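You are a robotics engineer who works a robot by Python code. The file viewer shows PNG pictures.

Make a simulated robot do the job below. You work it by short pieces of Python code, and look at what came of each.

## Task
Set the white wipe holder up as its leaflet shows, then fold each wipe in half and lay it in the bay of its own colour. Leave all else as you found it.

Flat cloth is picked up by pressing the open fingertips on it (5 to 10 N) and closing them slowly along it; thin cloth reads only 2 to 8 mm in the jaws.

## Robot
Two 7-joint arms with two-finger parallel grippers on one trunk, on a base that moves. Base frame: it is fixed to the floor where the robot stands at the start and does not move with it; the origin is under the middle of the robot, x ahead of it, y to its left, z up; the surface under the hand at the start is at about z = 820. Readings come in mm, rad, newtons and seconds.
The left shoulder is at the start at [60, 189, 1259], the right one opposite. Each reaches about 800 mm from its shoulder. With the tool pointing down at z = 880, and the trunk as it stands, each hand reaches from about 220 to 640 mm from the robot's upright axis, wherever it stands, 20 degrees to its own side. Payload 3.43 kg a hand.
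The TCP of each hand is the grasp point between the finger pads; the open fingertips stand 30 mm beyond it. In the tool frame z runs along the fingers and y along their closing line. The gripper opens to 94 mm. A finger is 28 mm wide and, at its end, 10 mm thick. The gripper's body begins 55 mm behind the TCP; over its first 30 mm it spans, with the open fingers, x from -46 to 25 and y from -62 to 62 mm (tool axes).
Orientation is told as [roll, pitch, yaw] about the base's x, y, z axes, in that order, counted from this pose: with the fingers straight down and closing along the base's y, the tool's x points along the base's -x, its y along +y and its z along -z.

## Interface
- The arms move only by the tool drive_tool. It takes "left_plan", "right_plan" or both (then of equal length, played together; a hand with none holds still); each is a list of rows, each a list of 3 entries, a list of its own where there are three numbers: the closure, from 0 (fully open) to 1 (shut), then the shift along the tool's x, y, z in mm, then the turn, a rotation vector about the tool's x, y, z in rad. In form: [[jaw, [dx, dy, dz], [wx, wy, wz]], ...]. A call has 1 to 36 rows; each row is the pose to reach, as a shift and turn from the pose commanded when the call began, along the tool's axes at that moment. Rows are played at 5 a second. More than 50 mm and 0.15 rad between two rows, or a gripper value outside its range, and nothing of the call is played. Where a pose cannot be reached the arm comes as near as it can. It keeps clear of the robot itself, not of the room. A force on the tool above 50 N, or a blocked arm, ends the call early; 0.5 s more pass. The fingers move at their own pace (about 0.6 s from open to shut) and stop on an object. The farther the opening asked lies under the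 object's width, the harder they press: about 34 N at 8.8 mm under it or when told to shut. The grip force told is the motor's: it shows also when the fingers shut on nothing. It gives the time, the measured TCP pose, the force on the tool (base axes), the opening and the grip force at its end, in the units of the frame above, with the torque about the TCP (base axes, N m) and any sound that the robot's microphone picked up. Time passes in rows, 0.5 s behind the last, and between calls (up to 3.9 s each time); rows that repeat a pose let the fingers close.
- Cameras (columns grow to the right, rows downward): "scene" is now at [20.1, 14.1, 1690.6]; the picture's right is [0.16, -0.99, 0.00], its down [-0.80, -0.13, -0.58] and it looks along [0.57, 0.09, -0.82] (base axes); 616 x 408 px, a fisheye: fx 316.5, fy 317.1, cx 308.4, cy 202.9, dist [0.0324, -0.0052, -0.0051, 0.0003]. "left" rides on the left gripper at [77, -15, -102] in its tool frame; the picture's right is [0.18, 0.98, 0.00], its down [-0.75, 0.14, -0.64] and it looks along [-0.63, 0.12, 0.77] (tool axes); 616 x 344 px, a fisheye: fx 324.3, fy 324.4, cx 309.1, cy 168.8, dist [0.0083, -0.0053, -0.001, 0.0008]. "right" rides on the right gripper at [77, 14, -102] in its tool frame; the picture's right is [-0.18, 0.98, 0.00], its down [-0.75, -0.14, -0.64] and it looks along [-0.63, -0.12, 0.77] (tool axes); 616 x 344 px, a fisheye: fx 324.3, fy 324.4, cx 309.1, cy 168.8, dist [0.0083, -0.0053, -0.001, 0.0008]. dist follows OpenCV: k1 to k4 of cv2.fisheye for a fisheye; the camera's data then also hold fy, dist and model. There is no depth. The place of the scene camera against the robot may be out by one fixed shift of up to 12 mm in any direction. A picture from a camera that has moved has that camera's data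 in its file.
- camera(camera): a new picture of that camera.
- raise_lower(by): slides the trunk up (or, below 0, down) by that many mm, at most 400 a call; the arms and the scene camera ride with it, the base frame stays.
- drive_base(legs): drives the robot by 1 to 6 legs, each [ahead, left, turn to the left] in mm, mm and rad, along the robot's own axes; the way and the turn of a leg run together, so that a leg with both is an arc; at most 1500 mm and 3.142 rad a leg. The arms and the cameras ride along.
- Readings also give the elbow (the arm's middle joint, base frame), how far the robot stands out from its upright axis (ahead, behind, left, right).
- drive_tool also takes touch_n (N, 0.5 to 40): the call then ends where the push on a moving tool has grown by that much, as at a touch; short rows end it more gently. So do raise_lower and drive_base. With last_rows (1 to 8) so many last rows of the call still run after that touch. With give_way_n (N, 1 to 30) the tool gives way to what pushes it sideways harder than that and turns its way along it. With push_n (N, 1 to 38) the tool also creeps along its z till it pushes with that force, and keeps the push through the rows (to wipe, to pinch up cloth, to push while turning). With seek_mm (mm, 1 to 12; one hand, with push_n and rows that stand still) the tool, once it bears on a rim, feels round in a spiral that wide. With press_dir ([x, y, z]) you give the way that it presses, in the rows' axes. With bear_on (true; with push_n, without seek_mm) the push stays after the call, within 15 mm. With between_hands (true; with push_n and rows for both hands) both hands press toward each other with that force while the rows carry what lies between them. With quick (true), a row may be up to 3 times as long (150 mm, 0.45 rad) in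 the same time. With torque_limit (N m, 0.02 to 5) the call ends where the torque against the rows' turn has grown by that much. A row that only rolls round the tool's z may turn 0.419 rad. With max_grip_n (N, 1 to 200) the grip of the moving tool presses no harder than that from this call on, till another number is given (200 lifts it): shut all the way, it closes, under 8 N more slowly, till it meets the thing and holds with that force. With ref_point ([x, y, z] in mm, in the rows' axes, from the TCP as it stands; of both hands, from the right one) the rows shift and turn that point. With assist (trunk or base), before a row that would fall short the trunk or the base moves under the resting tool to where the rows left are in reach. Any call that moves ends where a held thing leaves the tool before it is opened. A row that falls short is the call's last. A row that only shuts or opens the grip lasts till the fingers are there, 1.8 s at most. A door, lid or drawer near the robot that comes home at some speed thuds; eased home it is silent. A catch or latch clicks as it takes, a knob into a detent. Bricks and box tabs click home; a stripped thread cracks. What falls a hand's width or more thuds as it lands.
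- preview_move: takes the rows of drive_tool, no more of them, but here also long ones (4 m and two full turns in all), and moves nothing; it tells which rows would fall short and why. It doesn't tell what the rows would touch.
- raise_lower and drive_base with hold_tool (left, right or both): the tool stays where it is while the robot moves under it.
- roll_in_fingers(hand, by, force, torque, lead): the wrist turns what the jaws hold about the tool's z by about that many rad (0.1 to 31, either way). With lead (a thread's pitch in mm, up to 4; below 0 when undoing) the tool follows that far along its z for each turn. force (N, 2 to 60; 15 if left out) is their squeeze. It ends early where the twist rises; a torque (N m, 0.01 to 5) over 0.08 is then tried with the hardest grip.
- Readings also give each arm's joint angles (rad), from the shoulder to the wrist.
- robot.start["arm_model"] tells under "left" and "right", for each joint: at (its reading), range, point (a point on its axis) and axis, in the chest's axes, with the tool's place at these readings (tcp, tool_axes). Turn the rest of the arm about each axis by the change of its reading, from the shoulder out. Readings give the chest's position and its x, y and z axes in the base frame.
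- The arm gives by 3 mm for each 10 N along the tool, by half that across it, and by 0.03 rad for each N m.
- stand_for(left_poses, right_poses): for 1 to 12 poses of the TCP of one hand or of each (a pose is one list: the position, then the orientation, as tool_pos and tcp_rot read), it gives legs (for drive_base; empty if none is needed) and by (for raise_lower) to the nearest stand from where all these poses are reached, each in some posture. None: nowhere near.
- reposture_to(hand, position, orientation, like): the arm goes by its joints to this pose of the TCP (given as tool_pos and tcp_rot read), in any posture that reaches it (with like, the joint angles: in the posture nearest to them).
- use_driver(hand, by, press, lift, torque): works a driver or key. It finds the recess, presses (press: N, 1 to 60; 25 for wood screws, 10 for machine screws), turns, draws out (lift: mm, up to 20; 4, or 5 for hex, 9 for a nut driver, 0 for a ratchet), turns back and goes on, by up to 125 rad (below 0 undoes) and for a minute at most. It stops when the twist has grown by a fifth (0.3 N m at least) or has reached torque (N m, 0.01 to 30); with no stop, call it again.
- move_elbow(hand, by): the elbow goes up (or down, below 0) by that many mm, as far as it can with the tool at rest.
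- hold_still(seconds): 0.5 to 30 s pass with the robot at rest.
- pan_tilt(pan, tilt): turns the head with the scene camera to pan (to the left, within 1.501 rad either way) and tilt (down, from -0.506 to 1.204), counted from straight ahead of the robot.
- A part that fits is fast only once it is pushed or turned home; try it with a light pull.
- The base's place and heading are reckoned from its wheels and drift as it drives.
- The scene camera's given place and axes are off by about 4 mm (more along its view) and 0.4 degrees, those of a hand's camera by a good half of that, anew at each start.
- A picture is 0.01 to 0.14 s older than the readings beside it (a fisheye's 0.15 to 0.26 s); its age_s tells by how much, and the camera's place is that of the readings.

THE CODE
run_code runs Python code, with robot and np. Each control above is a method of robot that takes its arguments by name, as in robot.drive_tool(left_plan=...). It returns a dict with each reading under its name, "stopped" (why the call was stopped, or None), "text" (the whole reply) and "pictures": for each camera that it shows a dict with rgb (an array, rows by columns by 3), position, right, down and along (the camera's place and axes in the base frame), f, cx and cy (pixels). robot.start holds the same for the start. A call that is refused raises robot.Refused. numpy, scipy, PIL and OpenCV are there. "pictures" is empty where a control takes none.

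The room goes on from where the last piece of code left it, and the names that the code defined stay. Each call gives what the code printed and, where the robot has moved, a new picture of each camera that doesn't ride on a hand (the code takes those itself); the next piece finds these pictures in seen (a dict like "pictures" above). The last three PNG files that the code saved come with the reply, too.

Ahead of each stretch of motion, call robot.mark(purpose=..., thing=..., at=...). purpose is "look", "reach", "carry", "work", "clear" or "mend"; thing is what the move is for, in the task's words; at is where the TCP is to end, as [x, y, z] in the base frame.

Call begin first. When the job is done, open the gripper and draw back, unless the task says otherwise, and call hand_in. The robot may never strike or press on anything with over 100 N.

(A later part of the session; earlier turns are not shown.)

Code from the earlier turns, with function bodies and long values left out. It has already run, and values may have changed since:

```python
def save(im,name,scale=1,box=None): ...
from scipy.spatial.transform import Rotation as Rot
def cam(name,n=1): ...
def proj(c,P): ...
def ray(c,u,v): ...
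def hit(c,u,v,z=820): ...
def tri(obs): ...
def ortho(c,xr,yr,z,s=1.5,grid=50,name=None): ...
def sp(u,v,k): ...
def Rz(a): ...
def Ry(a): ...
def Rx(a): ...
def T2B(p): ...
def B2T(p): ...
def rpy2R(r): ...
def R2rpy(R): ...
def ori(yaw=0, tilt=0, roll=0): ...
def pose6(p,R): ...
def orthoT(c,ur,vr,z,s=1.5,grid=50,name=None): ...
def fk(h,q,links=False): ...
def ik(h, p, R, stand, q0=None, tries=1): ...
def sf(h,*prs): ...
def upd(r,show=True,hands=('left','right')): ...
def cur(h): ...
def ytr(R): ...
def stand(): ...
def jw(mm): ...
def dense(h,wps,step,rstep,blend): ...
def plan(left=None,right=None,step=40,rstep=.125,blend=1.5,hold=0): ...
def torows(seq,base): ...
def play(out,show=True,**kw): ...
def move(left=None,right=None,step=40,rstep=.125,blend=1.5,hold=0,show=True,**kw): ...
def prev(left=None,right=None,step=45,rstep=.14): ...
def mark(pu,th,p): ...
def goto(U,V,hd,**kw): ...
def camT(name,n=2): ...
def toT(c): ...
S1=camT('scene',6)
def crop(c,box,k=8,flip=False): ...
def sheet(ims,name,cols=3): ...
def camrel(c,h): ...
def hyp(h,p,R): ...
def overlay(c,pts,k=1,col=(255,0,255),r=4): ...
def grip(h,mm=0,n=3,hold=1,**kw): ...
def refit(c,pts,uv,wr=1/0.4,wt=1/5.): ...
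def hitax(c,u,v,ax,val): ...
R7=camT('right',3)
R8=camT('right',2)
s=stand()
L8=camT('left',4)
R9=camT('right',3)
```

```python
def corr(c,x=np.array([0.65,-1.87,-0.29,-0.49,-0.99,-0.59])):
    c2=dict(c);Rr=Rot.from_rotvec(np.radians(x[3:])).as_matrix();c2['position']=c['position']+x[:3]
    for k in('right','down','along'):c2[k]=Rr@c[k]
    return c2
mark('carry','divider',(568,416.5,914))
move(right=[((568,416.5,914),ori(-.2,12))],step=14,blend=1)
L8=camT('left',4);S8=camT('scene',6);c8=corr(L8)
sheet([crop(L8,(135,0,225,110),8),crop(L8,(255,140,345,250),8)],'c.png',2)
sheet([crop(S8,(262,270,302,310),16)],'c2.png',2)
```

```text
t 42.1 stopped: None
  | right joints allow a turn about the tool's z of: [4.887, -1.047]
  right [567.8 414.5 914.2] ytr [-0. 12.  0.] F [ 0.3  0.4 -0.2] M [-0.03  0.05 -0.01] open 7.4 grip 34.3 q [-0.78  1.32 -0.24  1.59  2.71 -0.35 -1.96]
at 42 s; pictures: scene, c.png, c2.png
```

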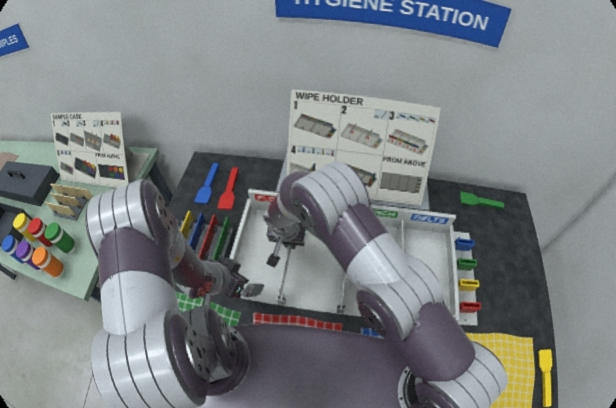

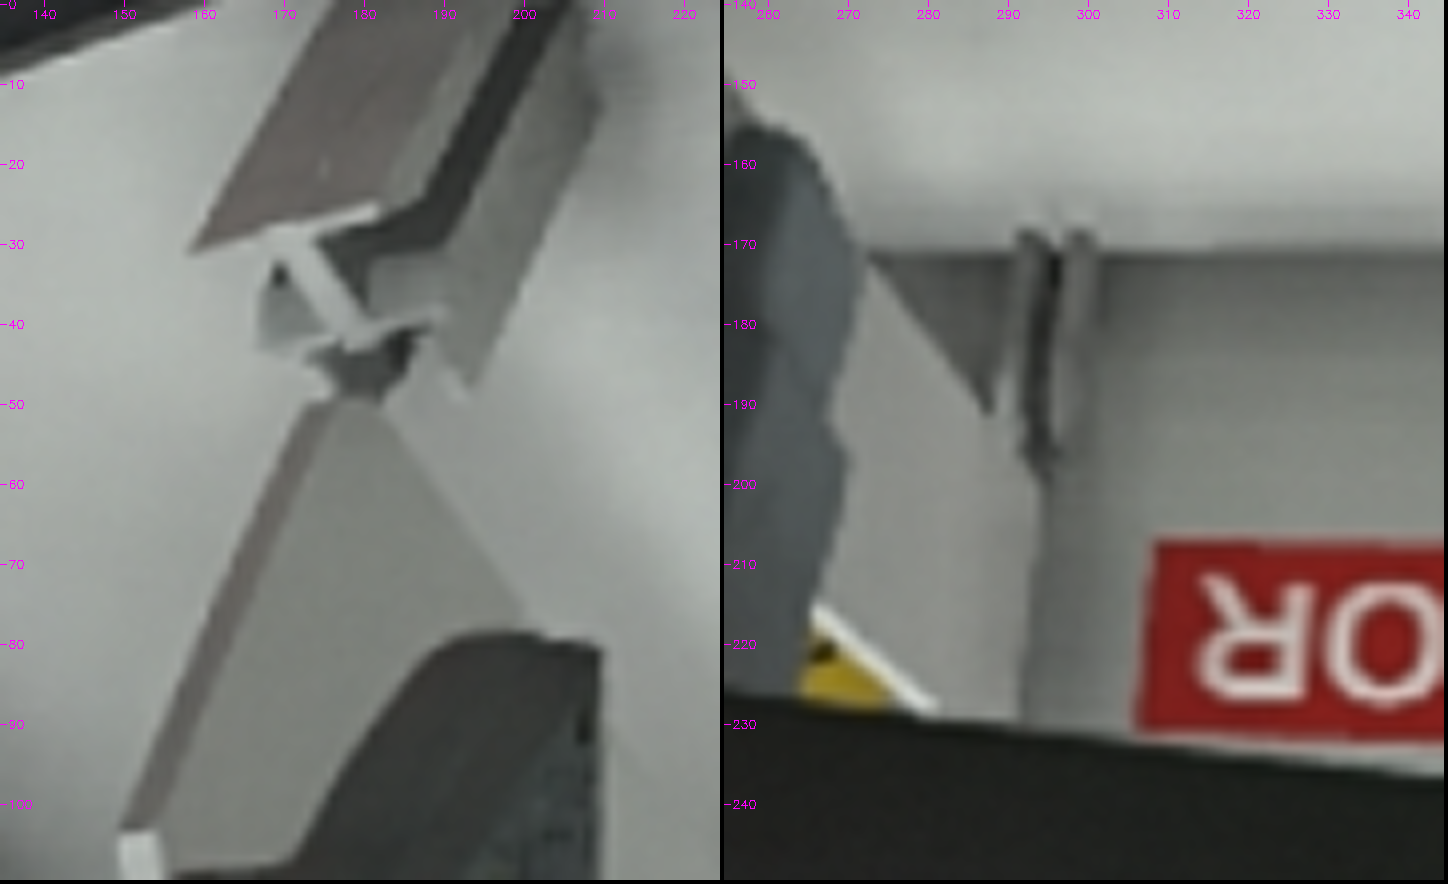

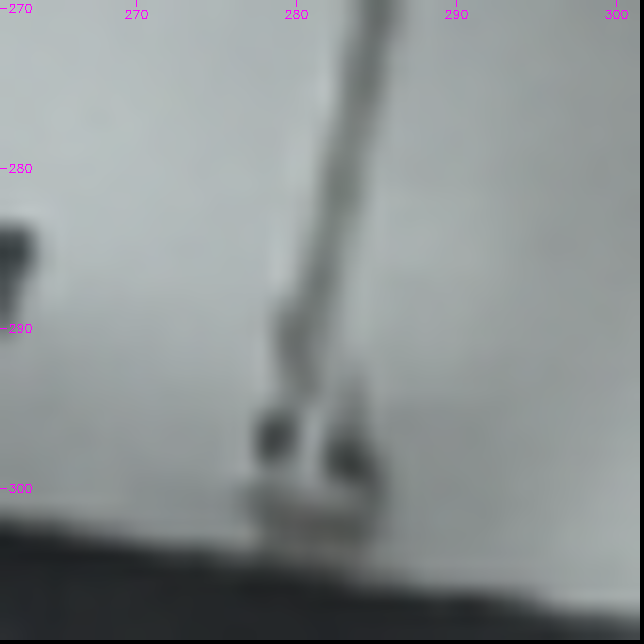

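```python
mark('work','divider',(572,413.5,912))
p,R=cur('right')
move(right=[(p+[2,-1,-1.5],R,None,2.5),(p+[9,-1,-1.5],R)],step=1.2,blend=.1,touch_n=2.5)
L8=camT('left',4);S8=camT('scene',6)
sheet([crop(L8,(135,0,225,110),8),crop(L8,(255,140,345,250),8)],'c.png',2)
sheet([crop(S8,(262,270,302,310),16)],'c2.png',2)
```

```text
t 43.9 stopped: stopped in row 7 (right hand): the force on the tool changed by as much as was asked; the commanded pose now lies on the row's line, as far along as the tool got
  | right joints allow a turn about the tool's z of: [4.887, -0.873] | stopped in row 7 (right hand): the force on the tool changed by as much as was asked; the commanded pose now lies on the row's line, as far along as the tool got
  right [572.5 414.4 912.9] ytr [-0. 12.  0.] F [-0.   0.4 -0.1] M [-0.04  0.06 -0.04] open 7.4 grip 34.0 q [-0.77  1.33 -0.24  1.57  2.72 -0.36 -1.99]
at 44 s; pictures: scene, c.png, c2.png
```

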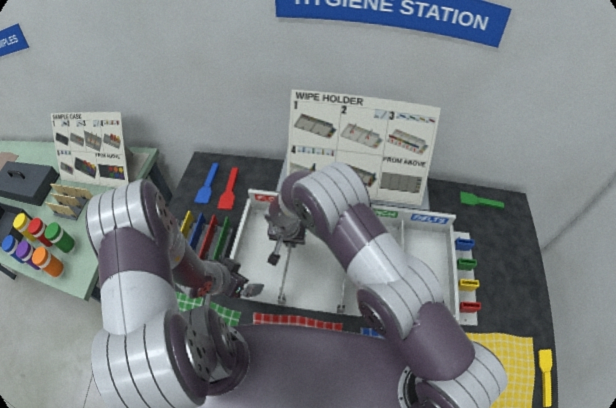

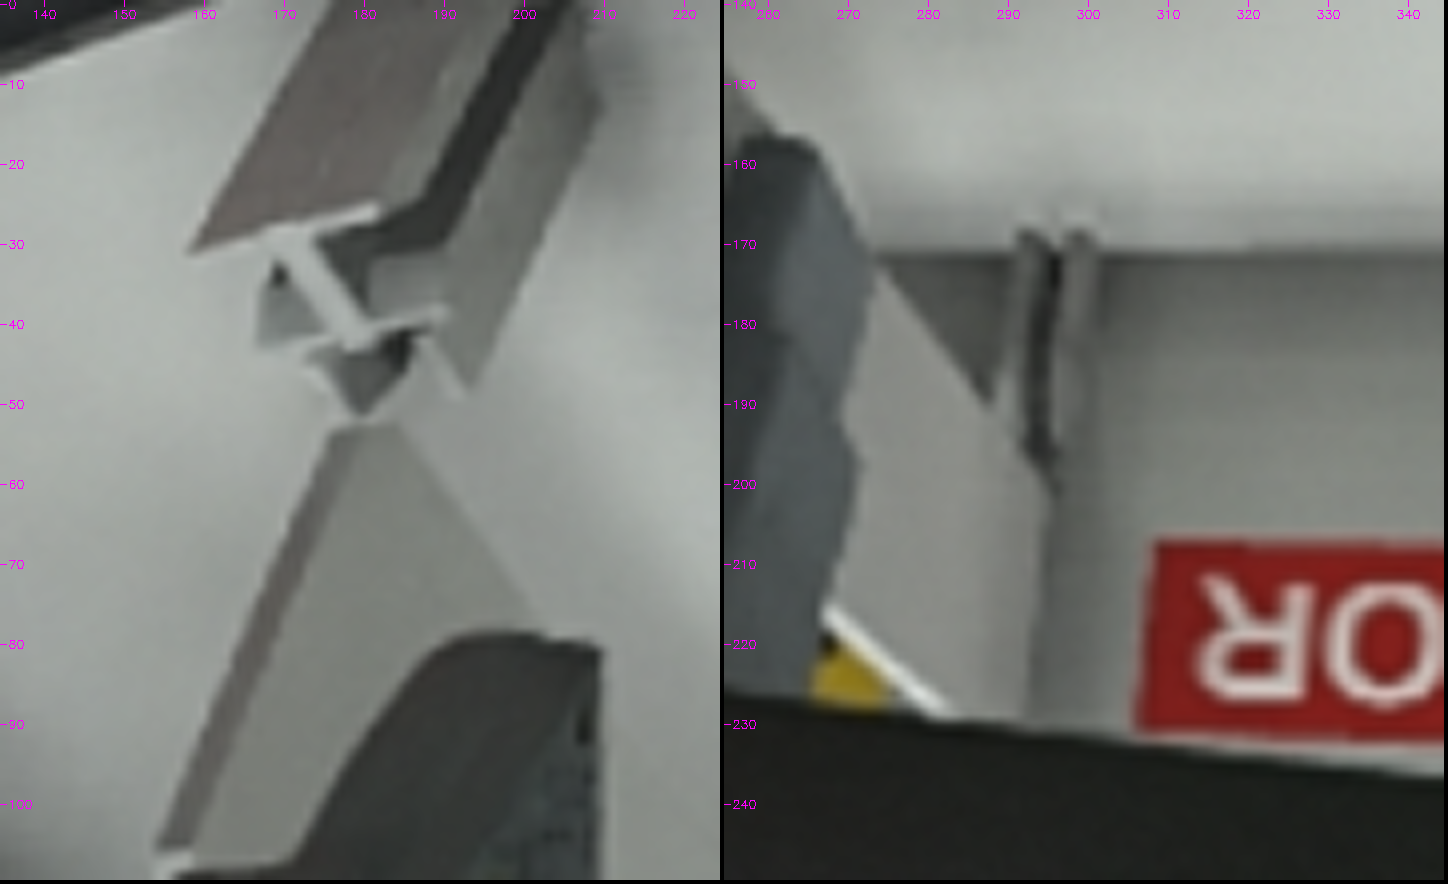

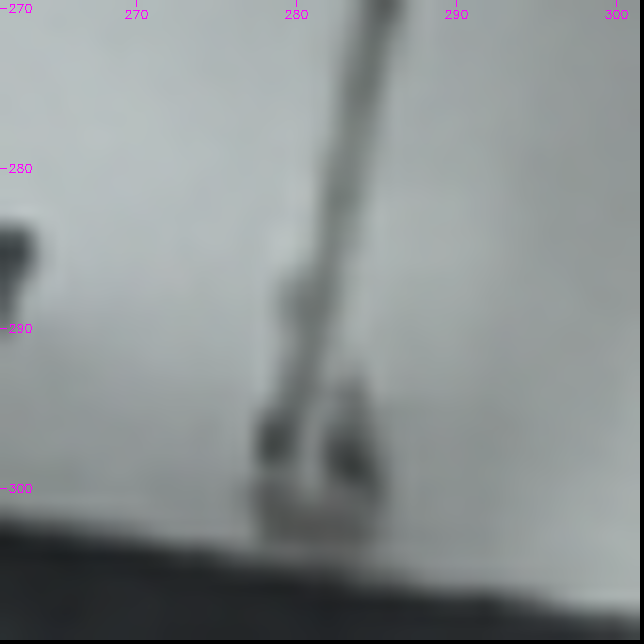

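```python
mark('work','divider',(572,413,868))
p,R=cur('right')
move(right=[(p+[-.3,-1.5,-2],R,None,2.5),(p+[-.3,-1.5,-18],R)],step=4,blend=.2,touch_n=5)
L8=camT('left',4)
sheet([crop(L8,(135,0,225,110),8),crop(L8,(255,140,345,250),8)],'c.png',2)
```

```text
t 46.0 stopped: None
  | right joints allow a turn about the tool's z of: [4.887, -1.047]
  right [572.5 413.  895.1] ytr [ 0.1 12.1  0. ] F [ 0.1  0.4 -0.2] M [-0.03  0.04 -0.01] open 7.4 grip 33.4 q [-0.77  1.37 -0.23  1.54  2.7  -0.34 -1.97]
at 46 s; pictures: scene, c.png
```

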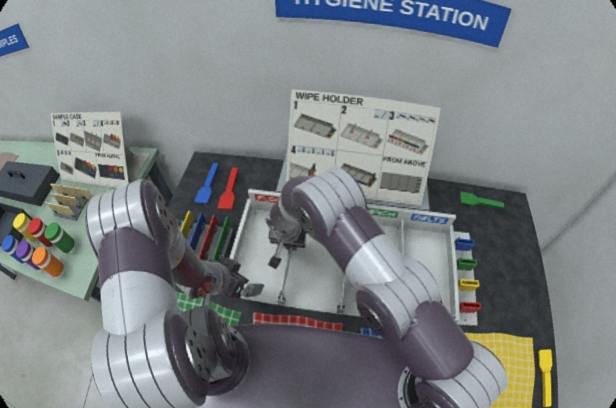

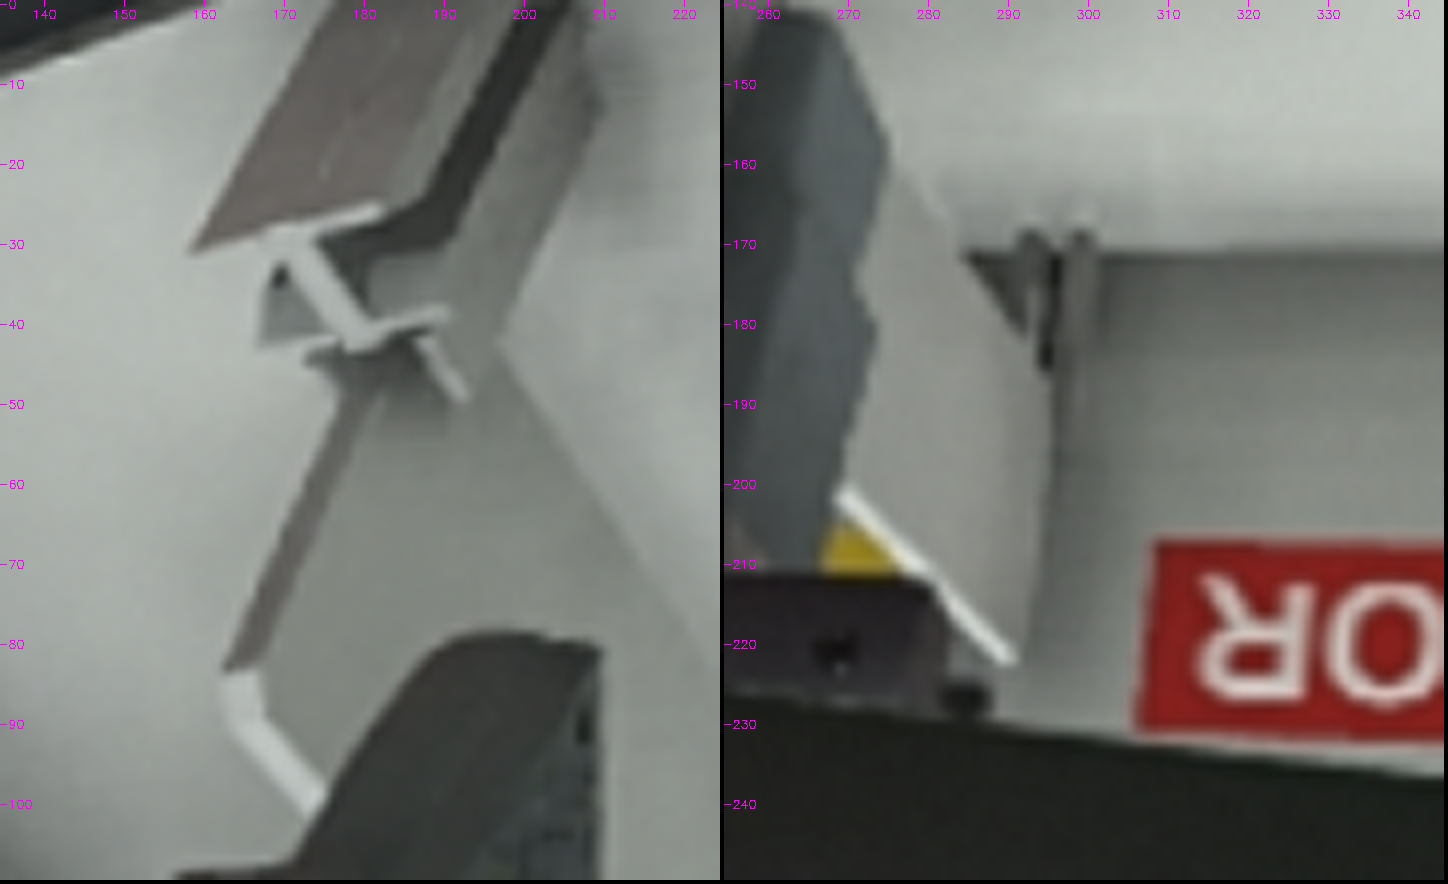

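```python
p,R=cur('right')
move(right=[(p+[0,0,-36],R)],step=5,blend=.3,touch_n=18)
L8=camT('left',4)
sheet([crop(L8,(135,0,225,110),8),crop(L8,(255,140,345,250),8)],'c.png',2)
# rack
c8=corr(L8)
save(L8,'l.png',6,(440,30,616,230))
```

```text
t 48.4 stopped: stopped in row 8 (right hand): the force on the tool changed by as much as was asked; the commanded pose now lies on the row's line, as far along as the tool got
  | right joints allow a turn about the tool's z of: [4.887, -1.047] | stopped in row 8 (right hand): the force on the tool changed by as much as was asked; the commanded pose now lies on the row's line, as far along as the tool got
  right [572.5 413.1 867.8] ytr [-0. 12.  0.] F [0.4 0.3 1.7] M [ 0.   -0.04 -0.03] open 7.4 grip 33.9 q [-0.77  1.44 -0.22  1.47  2.68 -0.33 -1.95]
at 48 s; pictures: scene, c.png, l.png
```

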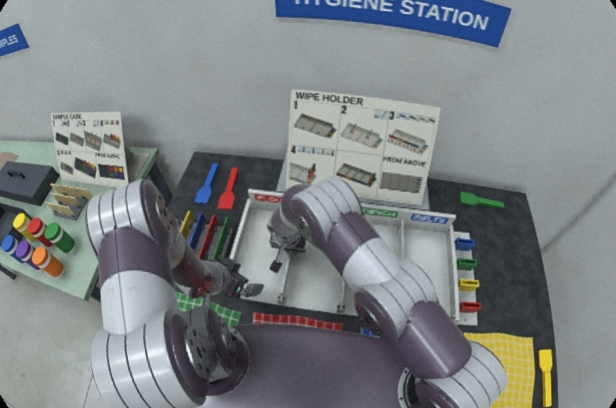

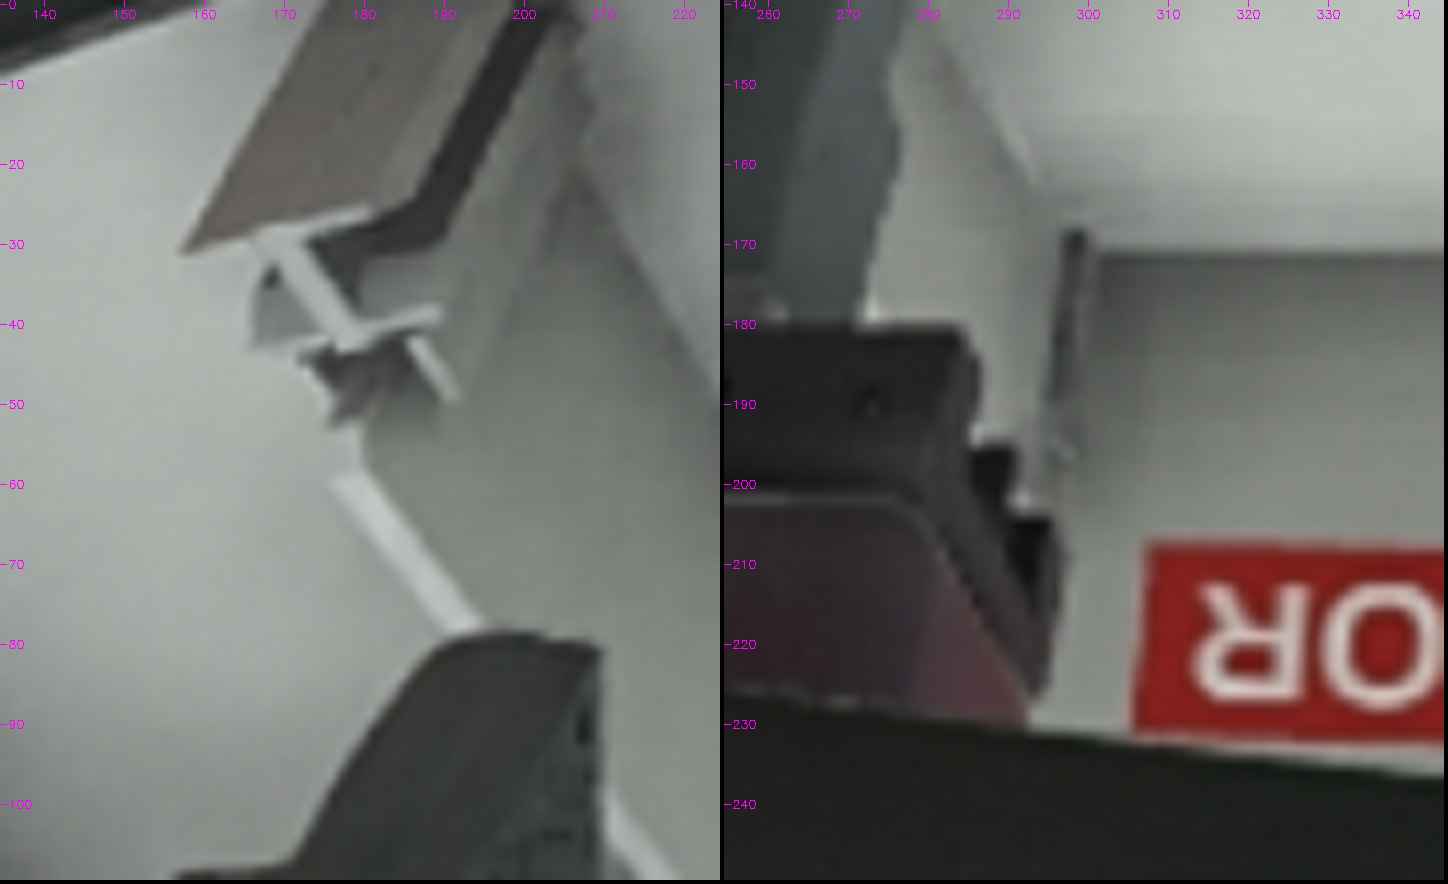

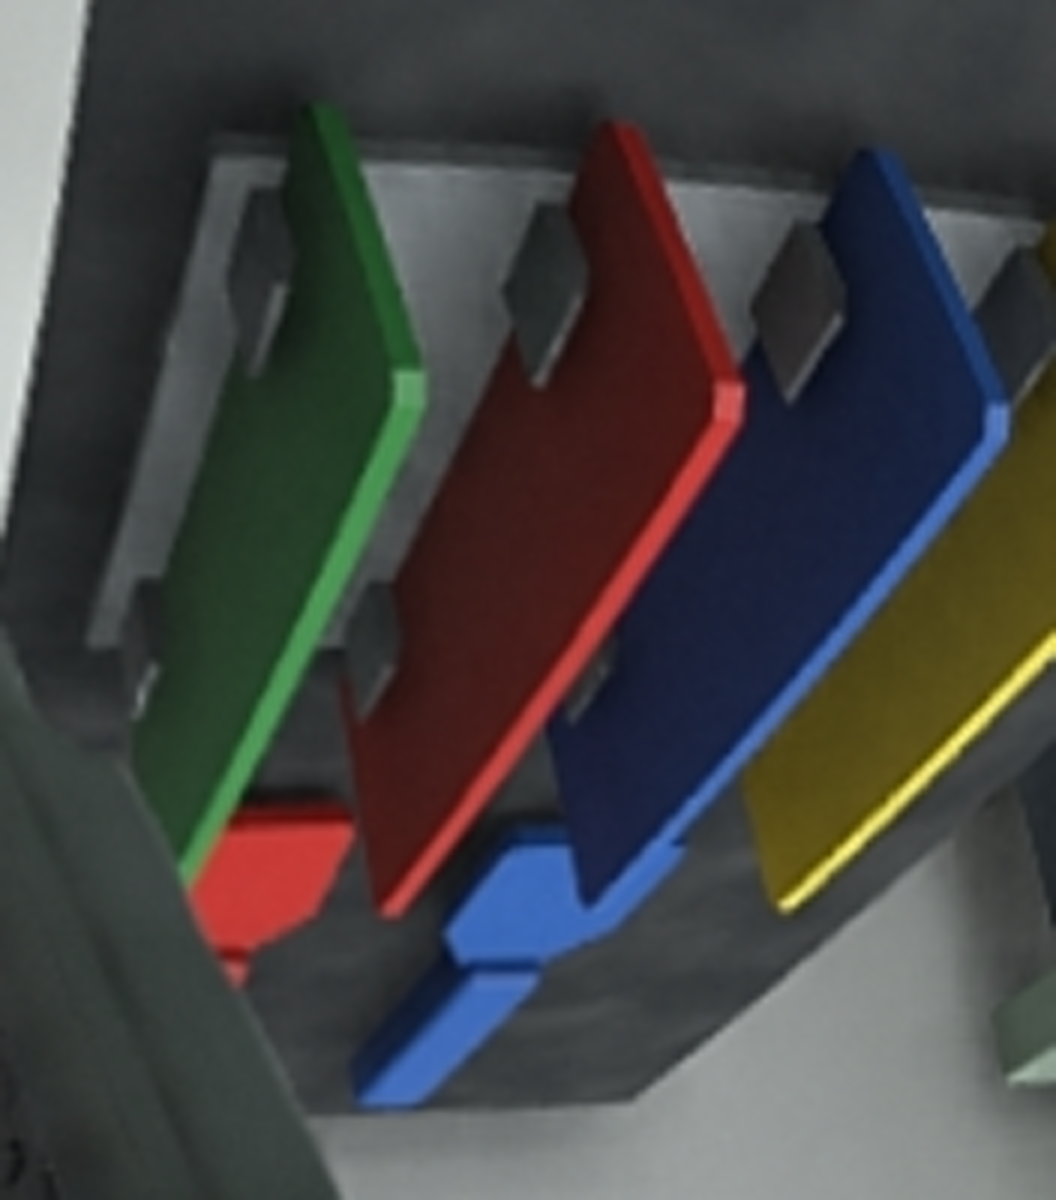

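```python
def cp(u,v,box,k): return (box[0]+(u+.5)/k-.5,box[1]+(v+.5)/k-.5)
bx=(440,30)
for nm,b,t,f in [('green',(325,105),(406,405),None),('red',(622,123),(730,420),(392,912)),('blue',(878,152),(997,437),(592,907))]:
    print(nm,'bottom',np.round(hit(c8,*cp(*b,bx,6),829),1),[ (z,np.round(hit(c8,*cp(*t,bx,6),z),1)[:2].tolist(),np.round(hit(c8,*cp(*f,bx,6),z),1)[:2].tolist() if f else None) for z in (875,880,885)])
RP=((362,-130,980),ori(78,25))
print(ik('right',*RP,stand(),tries=5))
prev(left=[((520,716,965),ori(0,0),30)],right=[((572,413,960),None,30),((480,150,1000),ori(30,15)),RP])
```

```text
green bottom [487.3 632.7 829. ] [(875, [492.2, 633.5], None), (880, [485.6, 630.3], None), (885, [478.9, 627.2], None)]
red bottom [487.3 678.5 829. ] [(875, [492.7, 681.2], [653.5, 682.8]), (880, [486.0, 676.4], [641.2, 677.9]), (885, [479.4, 671.5], [628.8, 672.9])]
blue bottom [487.9 724.3 829. ] [(875, [492.6, 727.8], [652.9, 728.0]), (880, [485.9, 721.3], [640.6, 721.5]), (885, [479.3, 714.8], [628.2, 715.0])]
(np.float64(0.0), array([ 1.1 ,  0.87,  0.03,  2.11, -2.61, -0.55,  0.16]))
every row is in reach
at 48 s; pictures: scene
```

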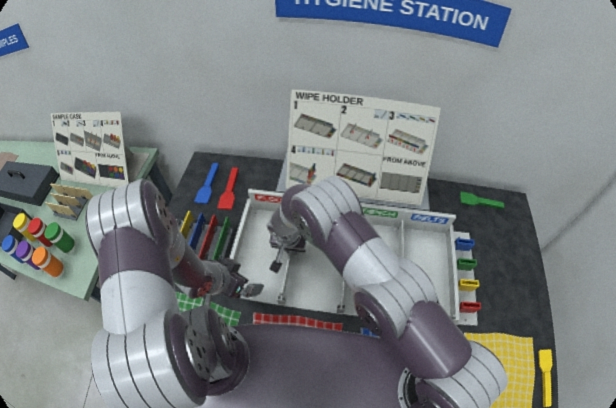

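```python
mark('reach','blue front',(505,722,960))
p,R=cur('right');pl,Rl=cur('left')
move(left=[(pl,Rl,94),((505,722,962),ori(0,0),40)],right=[(p+[0,0,1],R,24,.6),((572,413,955),None,30),((480,150,1000),ori(30,15),60),RP+(94,)],blend=1)
L9=camT('left',3);R10=camT('right',3)
save(L9,'l.png',2);save(R10,'r.png',2)
```

```text
t 54.0 stopped: None
  | left joints allow a turn about the tool's z of: [2.269, -3.665] | right joints allow a turn about the tool's z of: [5.934, -0.175]
  left [505.3 720.6 962.1] ytr [-0.1  0.2  0.1] F [-0.4 -0.2  0. ] M [ 0.04 -0.05  0.  ] open 39.2 grip 0.1 q [ 0.69  0.93  0.05  1.81  0.    0.34 -0.69]
  right [ 360.3 -129.9  977.3] ytr [77.9 25.2 -0.2] F [ 0.2 -0.4 -0.2] M [0.06 0.02 0.03] open 91.4 grip 0.0 q [ 1.12  0.28  1.11  1.38  0.4   0.76 -2.82]
at 54 s; pictures: scene, l.png, r.png
```

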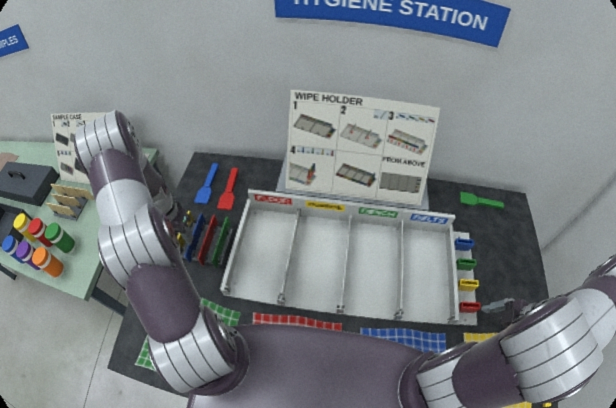

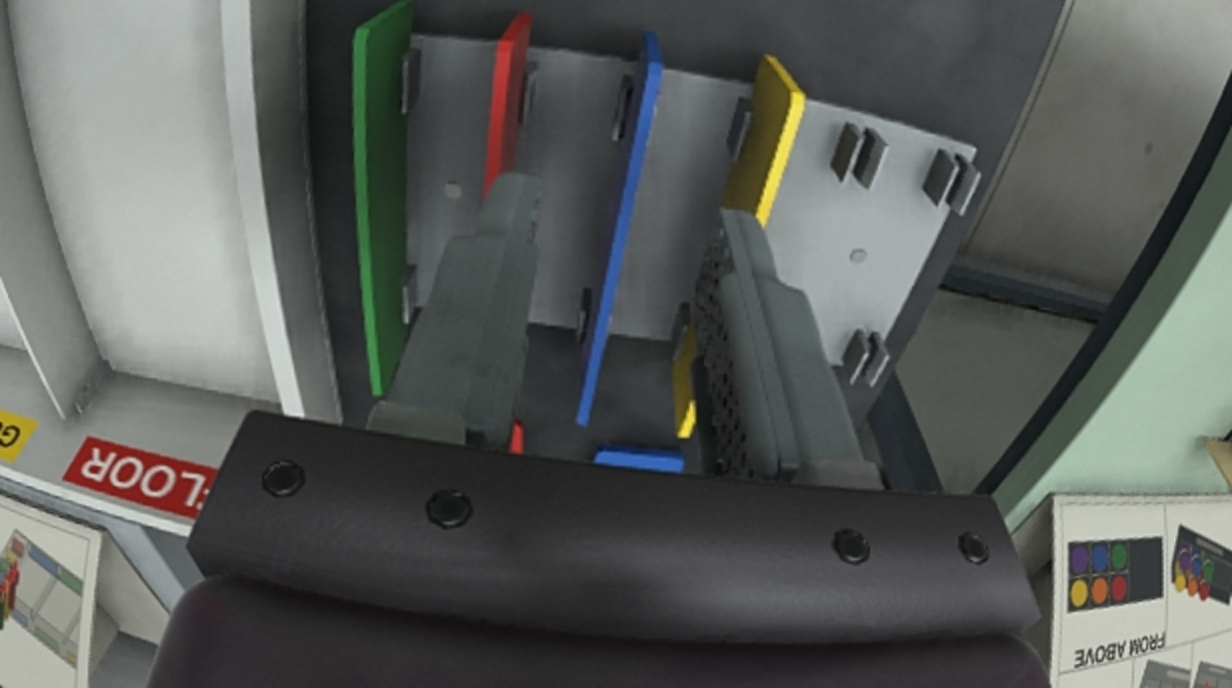

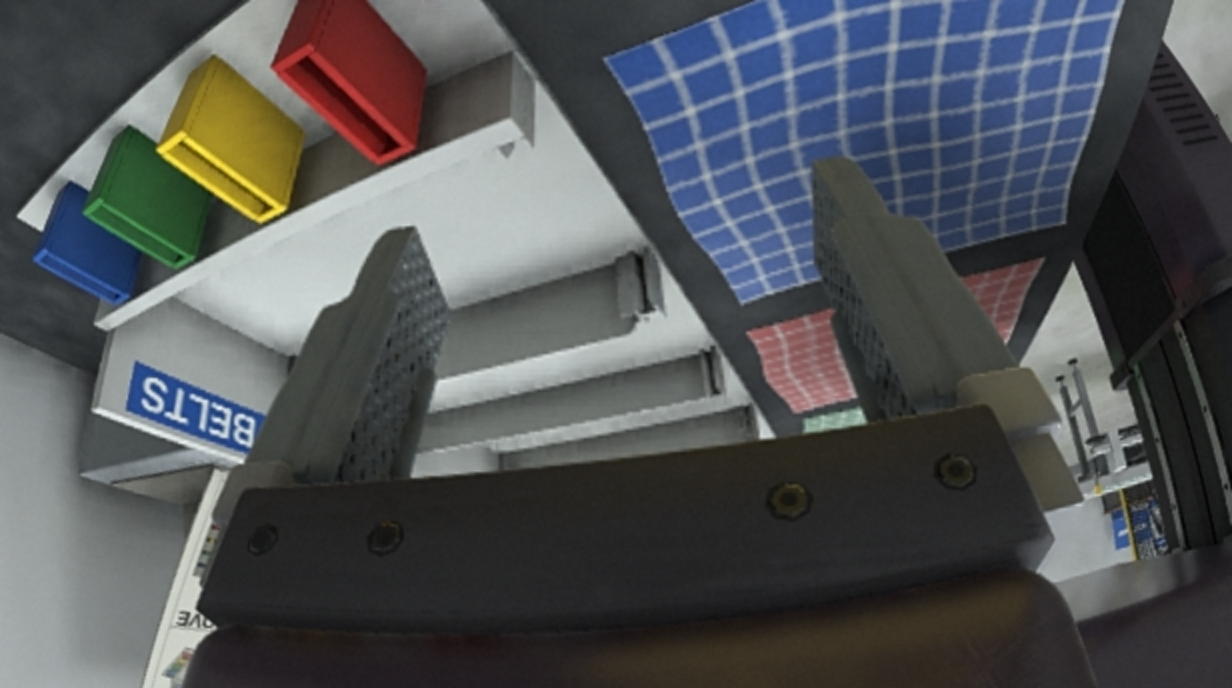

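```python
sheet([crop(L9,(165,0,225,50),8),crop(L9,(230,0,290,50),8),crop(L9,(295,5,355,55),8),crop(L9,(360,15,420,65),8),crop(L9,(165,170,225,220),8),crop(L9,(265,180,360,230),8)],'c.png',3)
ortho(L9,(460,680),(590,820),878,5,10,name='o.png')
```

```text
at 54 s; pictures: o.png
```

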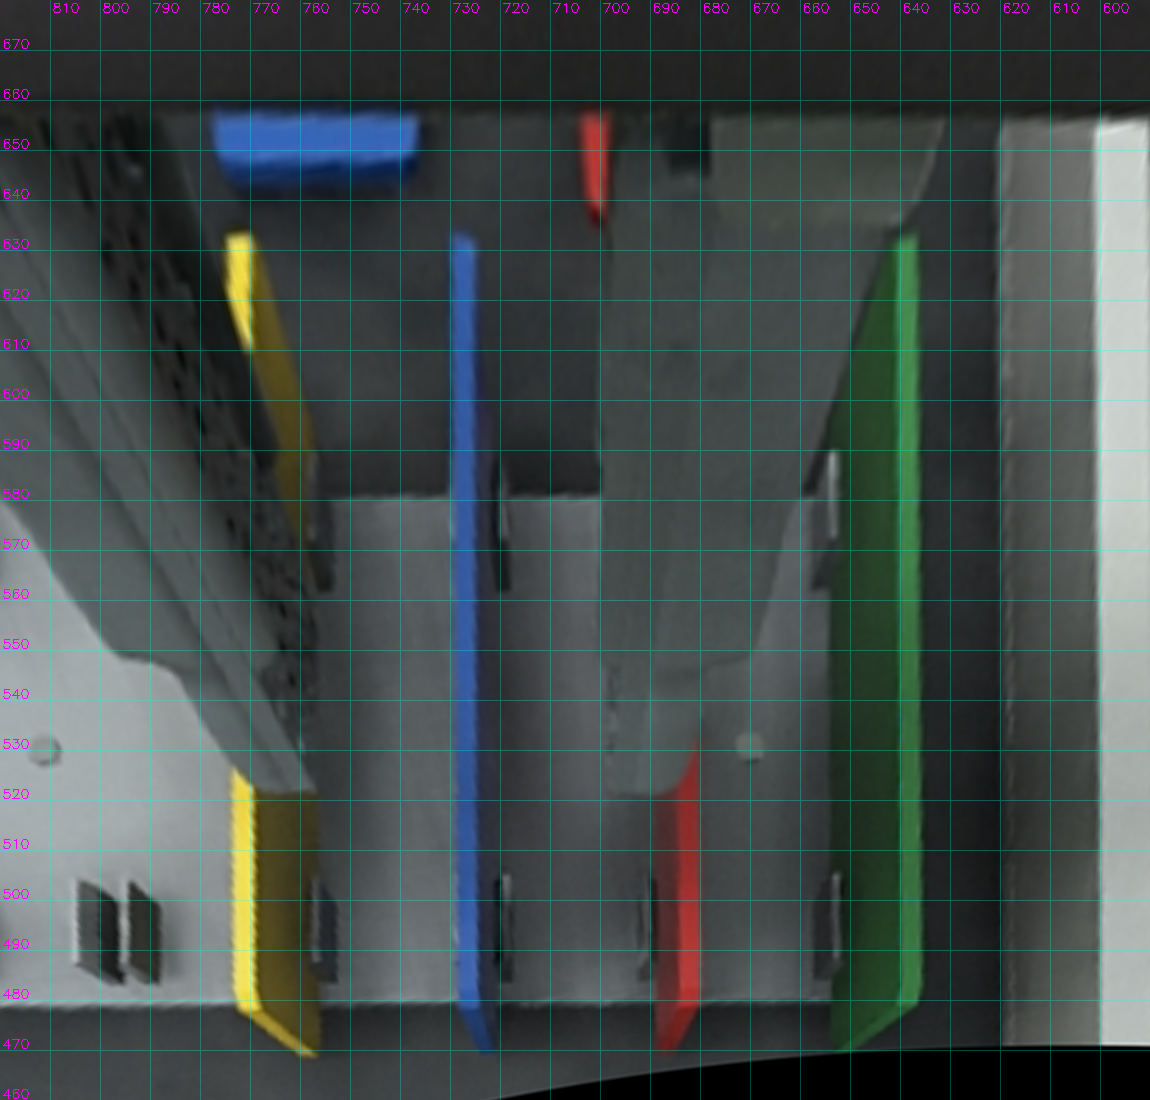

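```python
mark('reach','blue front',(559.5,727,868))
move(left=[((559.5,727,922),ori(.2,0),26),((559.5,727,868),ori(.2,0),24,20)],step=30,blend=1)
L10=camT('left',2)
grip('left',0,n=2,hold=1)
GB=cur('left');L11=camT('left',2)
sheet([L10['rgb'],L11['rgb']],'c.png',2)
```

```text
t 55.8 stopped: None
  | left joints allow a turn about the tool's z of: [2.269, -3.665]
  left [558.9 727.  868.2] ytr [ 0.5 -0.4 -0.2] F [-0.3 -0.1  0. ] M [ 0.03 -0.04  0.  ] open 23.3 grip 0.0 q [ 0.62  1.28  0.03  1.44 -0.    0.4  -0.61]
t 57.0 stopped: None
  | left joints allow a turn about the tool's z of: [2.269, -3.665]
  left [559.4 727.  868.5] ytr [ 0.3 -0.1 -0.1] F [-0.5 -0.1  0. ] M [ 0.02 -0.06  0.01] open 7.4 grip 33.8 q [ 0.62  1.27  0.04  1.44  0.    0.4  -0.62]
at 57 s; pictures: scene, c.png
```

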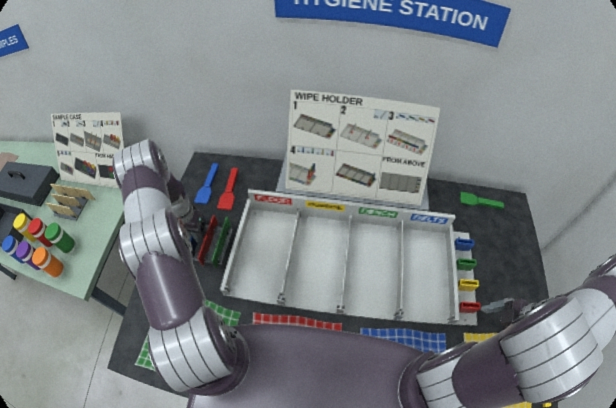

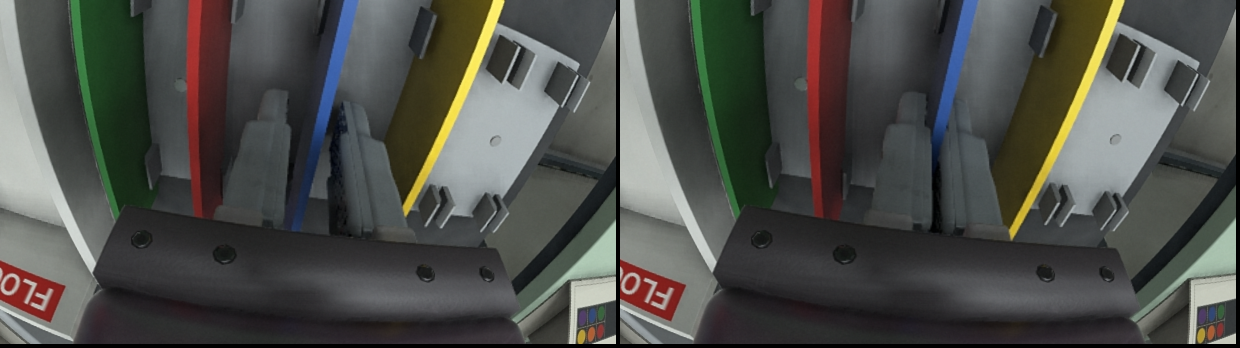

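```python
print(tri([(L9,*sp(453,190,2)),(L10,180,85)]),tri([(L9,*sp(858,255,2)),(L10,495,141)]))
mark('carry','blue front',(425,58,945))
move(left=[((559.4,727,900),None,None,20),((555,720,955),ori(0,0)),((450,400,965),ori(-70,0)),((425,130,950),ori(-90,0)),((425,58,940),ori(-90,0),None,30)])
L12=camT('left',3);R12=camT('right',3);S12=camT('scene',4)
save(L12,'l.png',2);save(R12,'r.png',2)
ortho(L12,(380,450),(50,120),870,12,5,name='o.png')
```

```text
(array([556.04263258, 661.22971924, 831.49646555]), [array([-0. ,  0.1]), array([ 0.1, -0.1])]) (array([558.09599337, 840.78949444, 825.47149467]), [array([-0. ,  0.2]), array([ 0. , -0.2])])
t 62.9 stopped: None
  | left joints allow a turn about the tool's z of: [2.443, -3.491]
  left [424.6  58.2 939.2] ytr [-89.9  -0.    0.1] F [-0.2 -0.1 -0.2] M [ 0.02 -0.04  0.  ] open 7.4 grip 33.7 q [-1.05  1.09  0.07  1.46 -0.    0.52 -0.52]
at 63 s; pictures: scene, l.png, r.png, o.png
```

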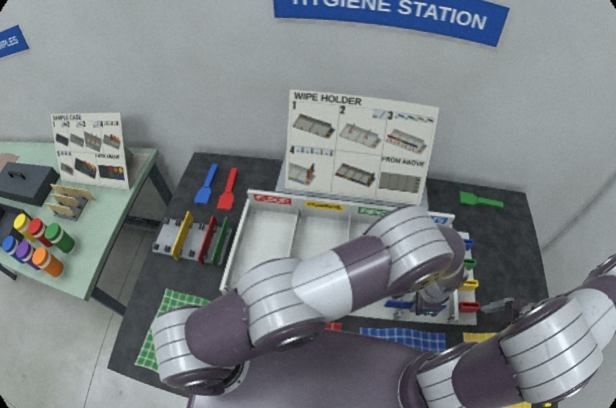

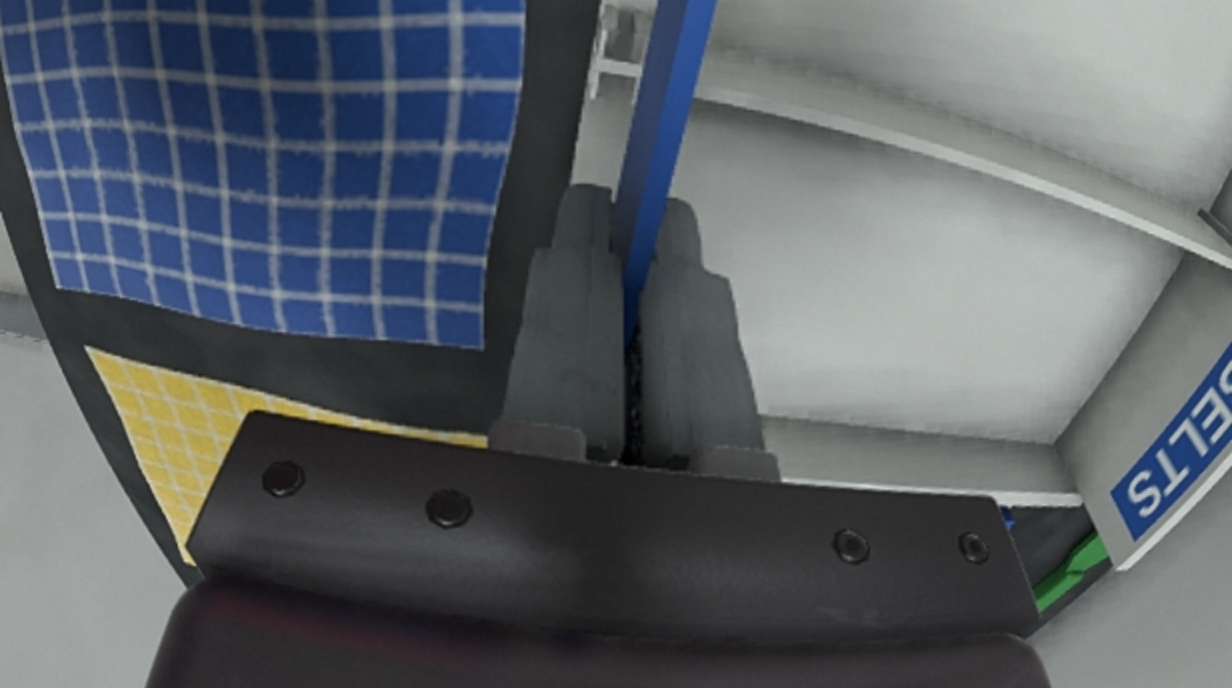

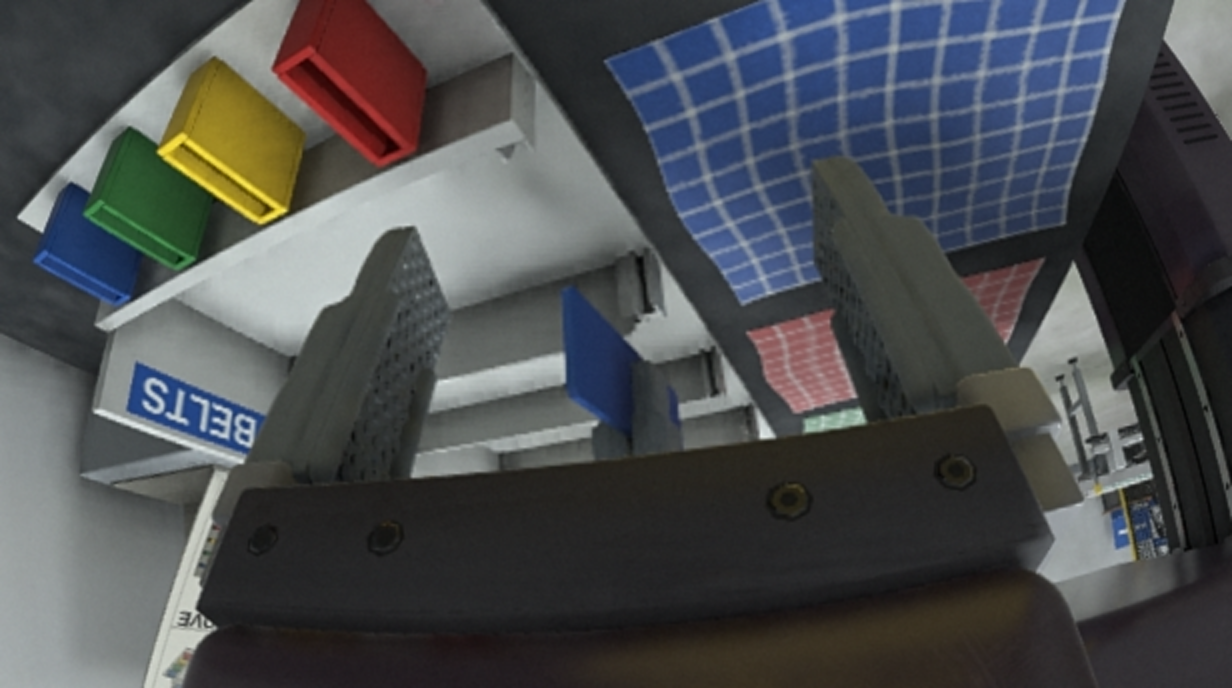

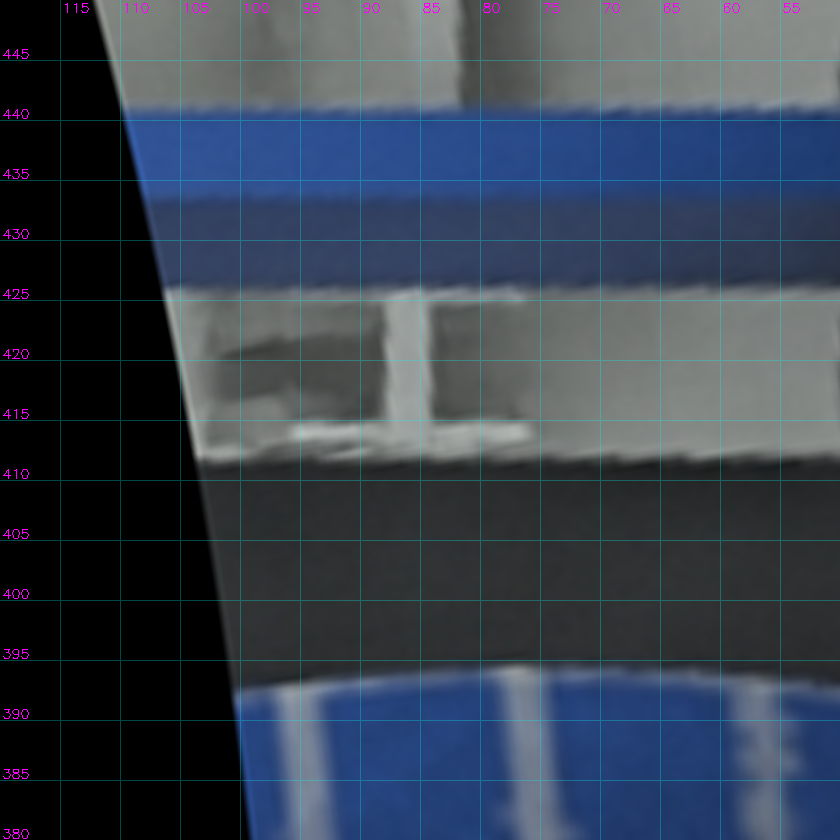

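```python
ortho(L12,(380,740),(-130,130),878,3.2,20,name='o.png')
for z in (876,878): print([np.round(hit(L12,*sp(u,v,2),z),1).tolist() for u,v in [(700,92),(900,134),(1100,203),(1225,255)]])
```

```text
[[441.5, 85.3, 876.0], [500.9, 87.7, 876.0], [587.0, 88.2, 876.0], [677.1, 89.9, 876.0]]
[[441.1, 85.9, 878.0], [499.8, 88.3, 878.0], [584.9, 88.7, 878.0], [673.9, 90.4, 878.0]]
at 63 s; pictures: o.png
```

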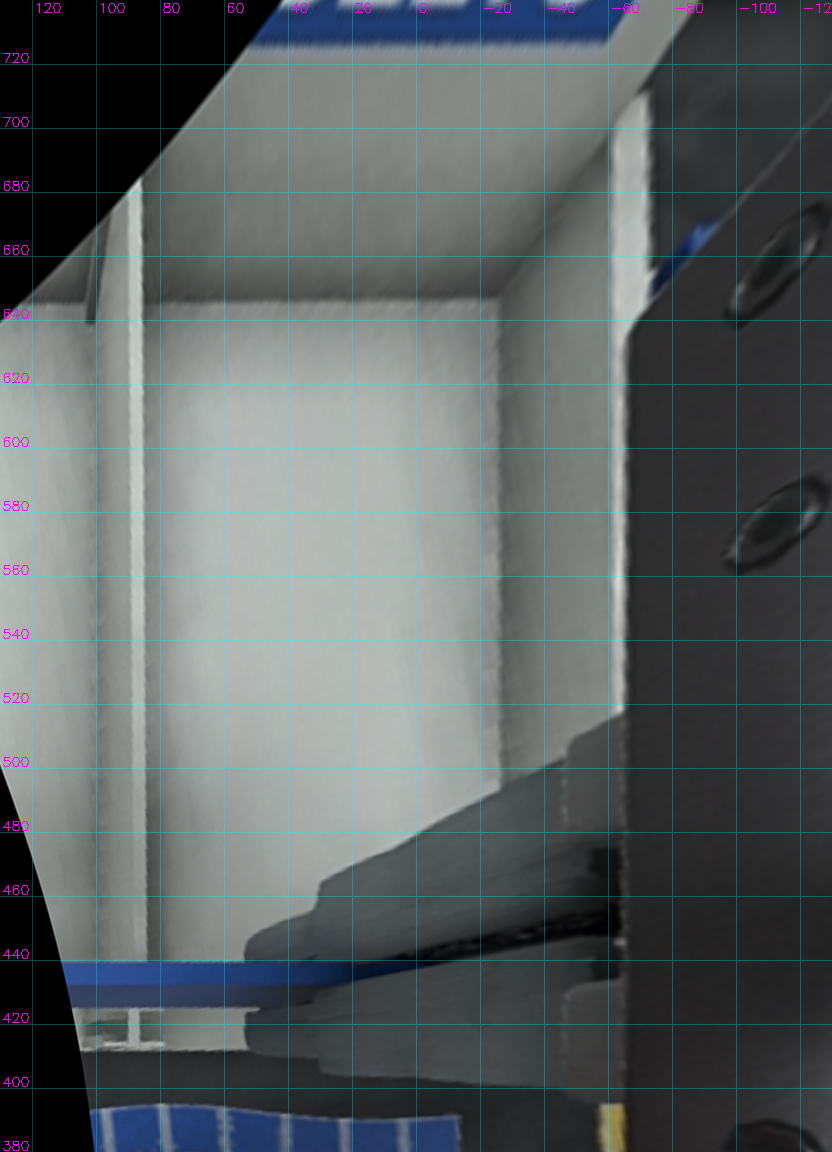

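```python
mark('carry','blue front',(420,3,914))
move(left=[((420,3,926),ori(-89.6,0)),((420,3,914),ori(-89.6,0),None,8)],step=25,blend=1)
R12=camT('right',4);S12=camT('scene',6)
sheet([crop(R12,(230,50,350,180),8)],'c.png',2);save(S12,'s.png',10,(385,280,485,335))
```

```text
t 64.4 stopped: None
  | left joints allow a turn about the tool's z of: [2.443, -3.316]
  left [419.4   2.9 913.9] ytr [-89.9  -0.    0.1] F [-0.4 -0.1 -0.3] M [ 0.03 -0.06  0.  ] open 7.4 grip 34.2 q [-1.11  1.3  -0.    1.17 -0.    0.68 -0.45]
at 64 s; pictures: scene, c.png, s.png
```

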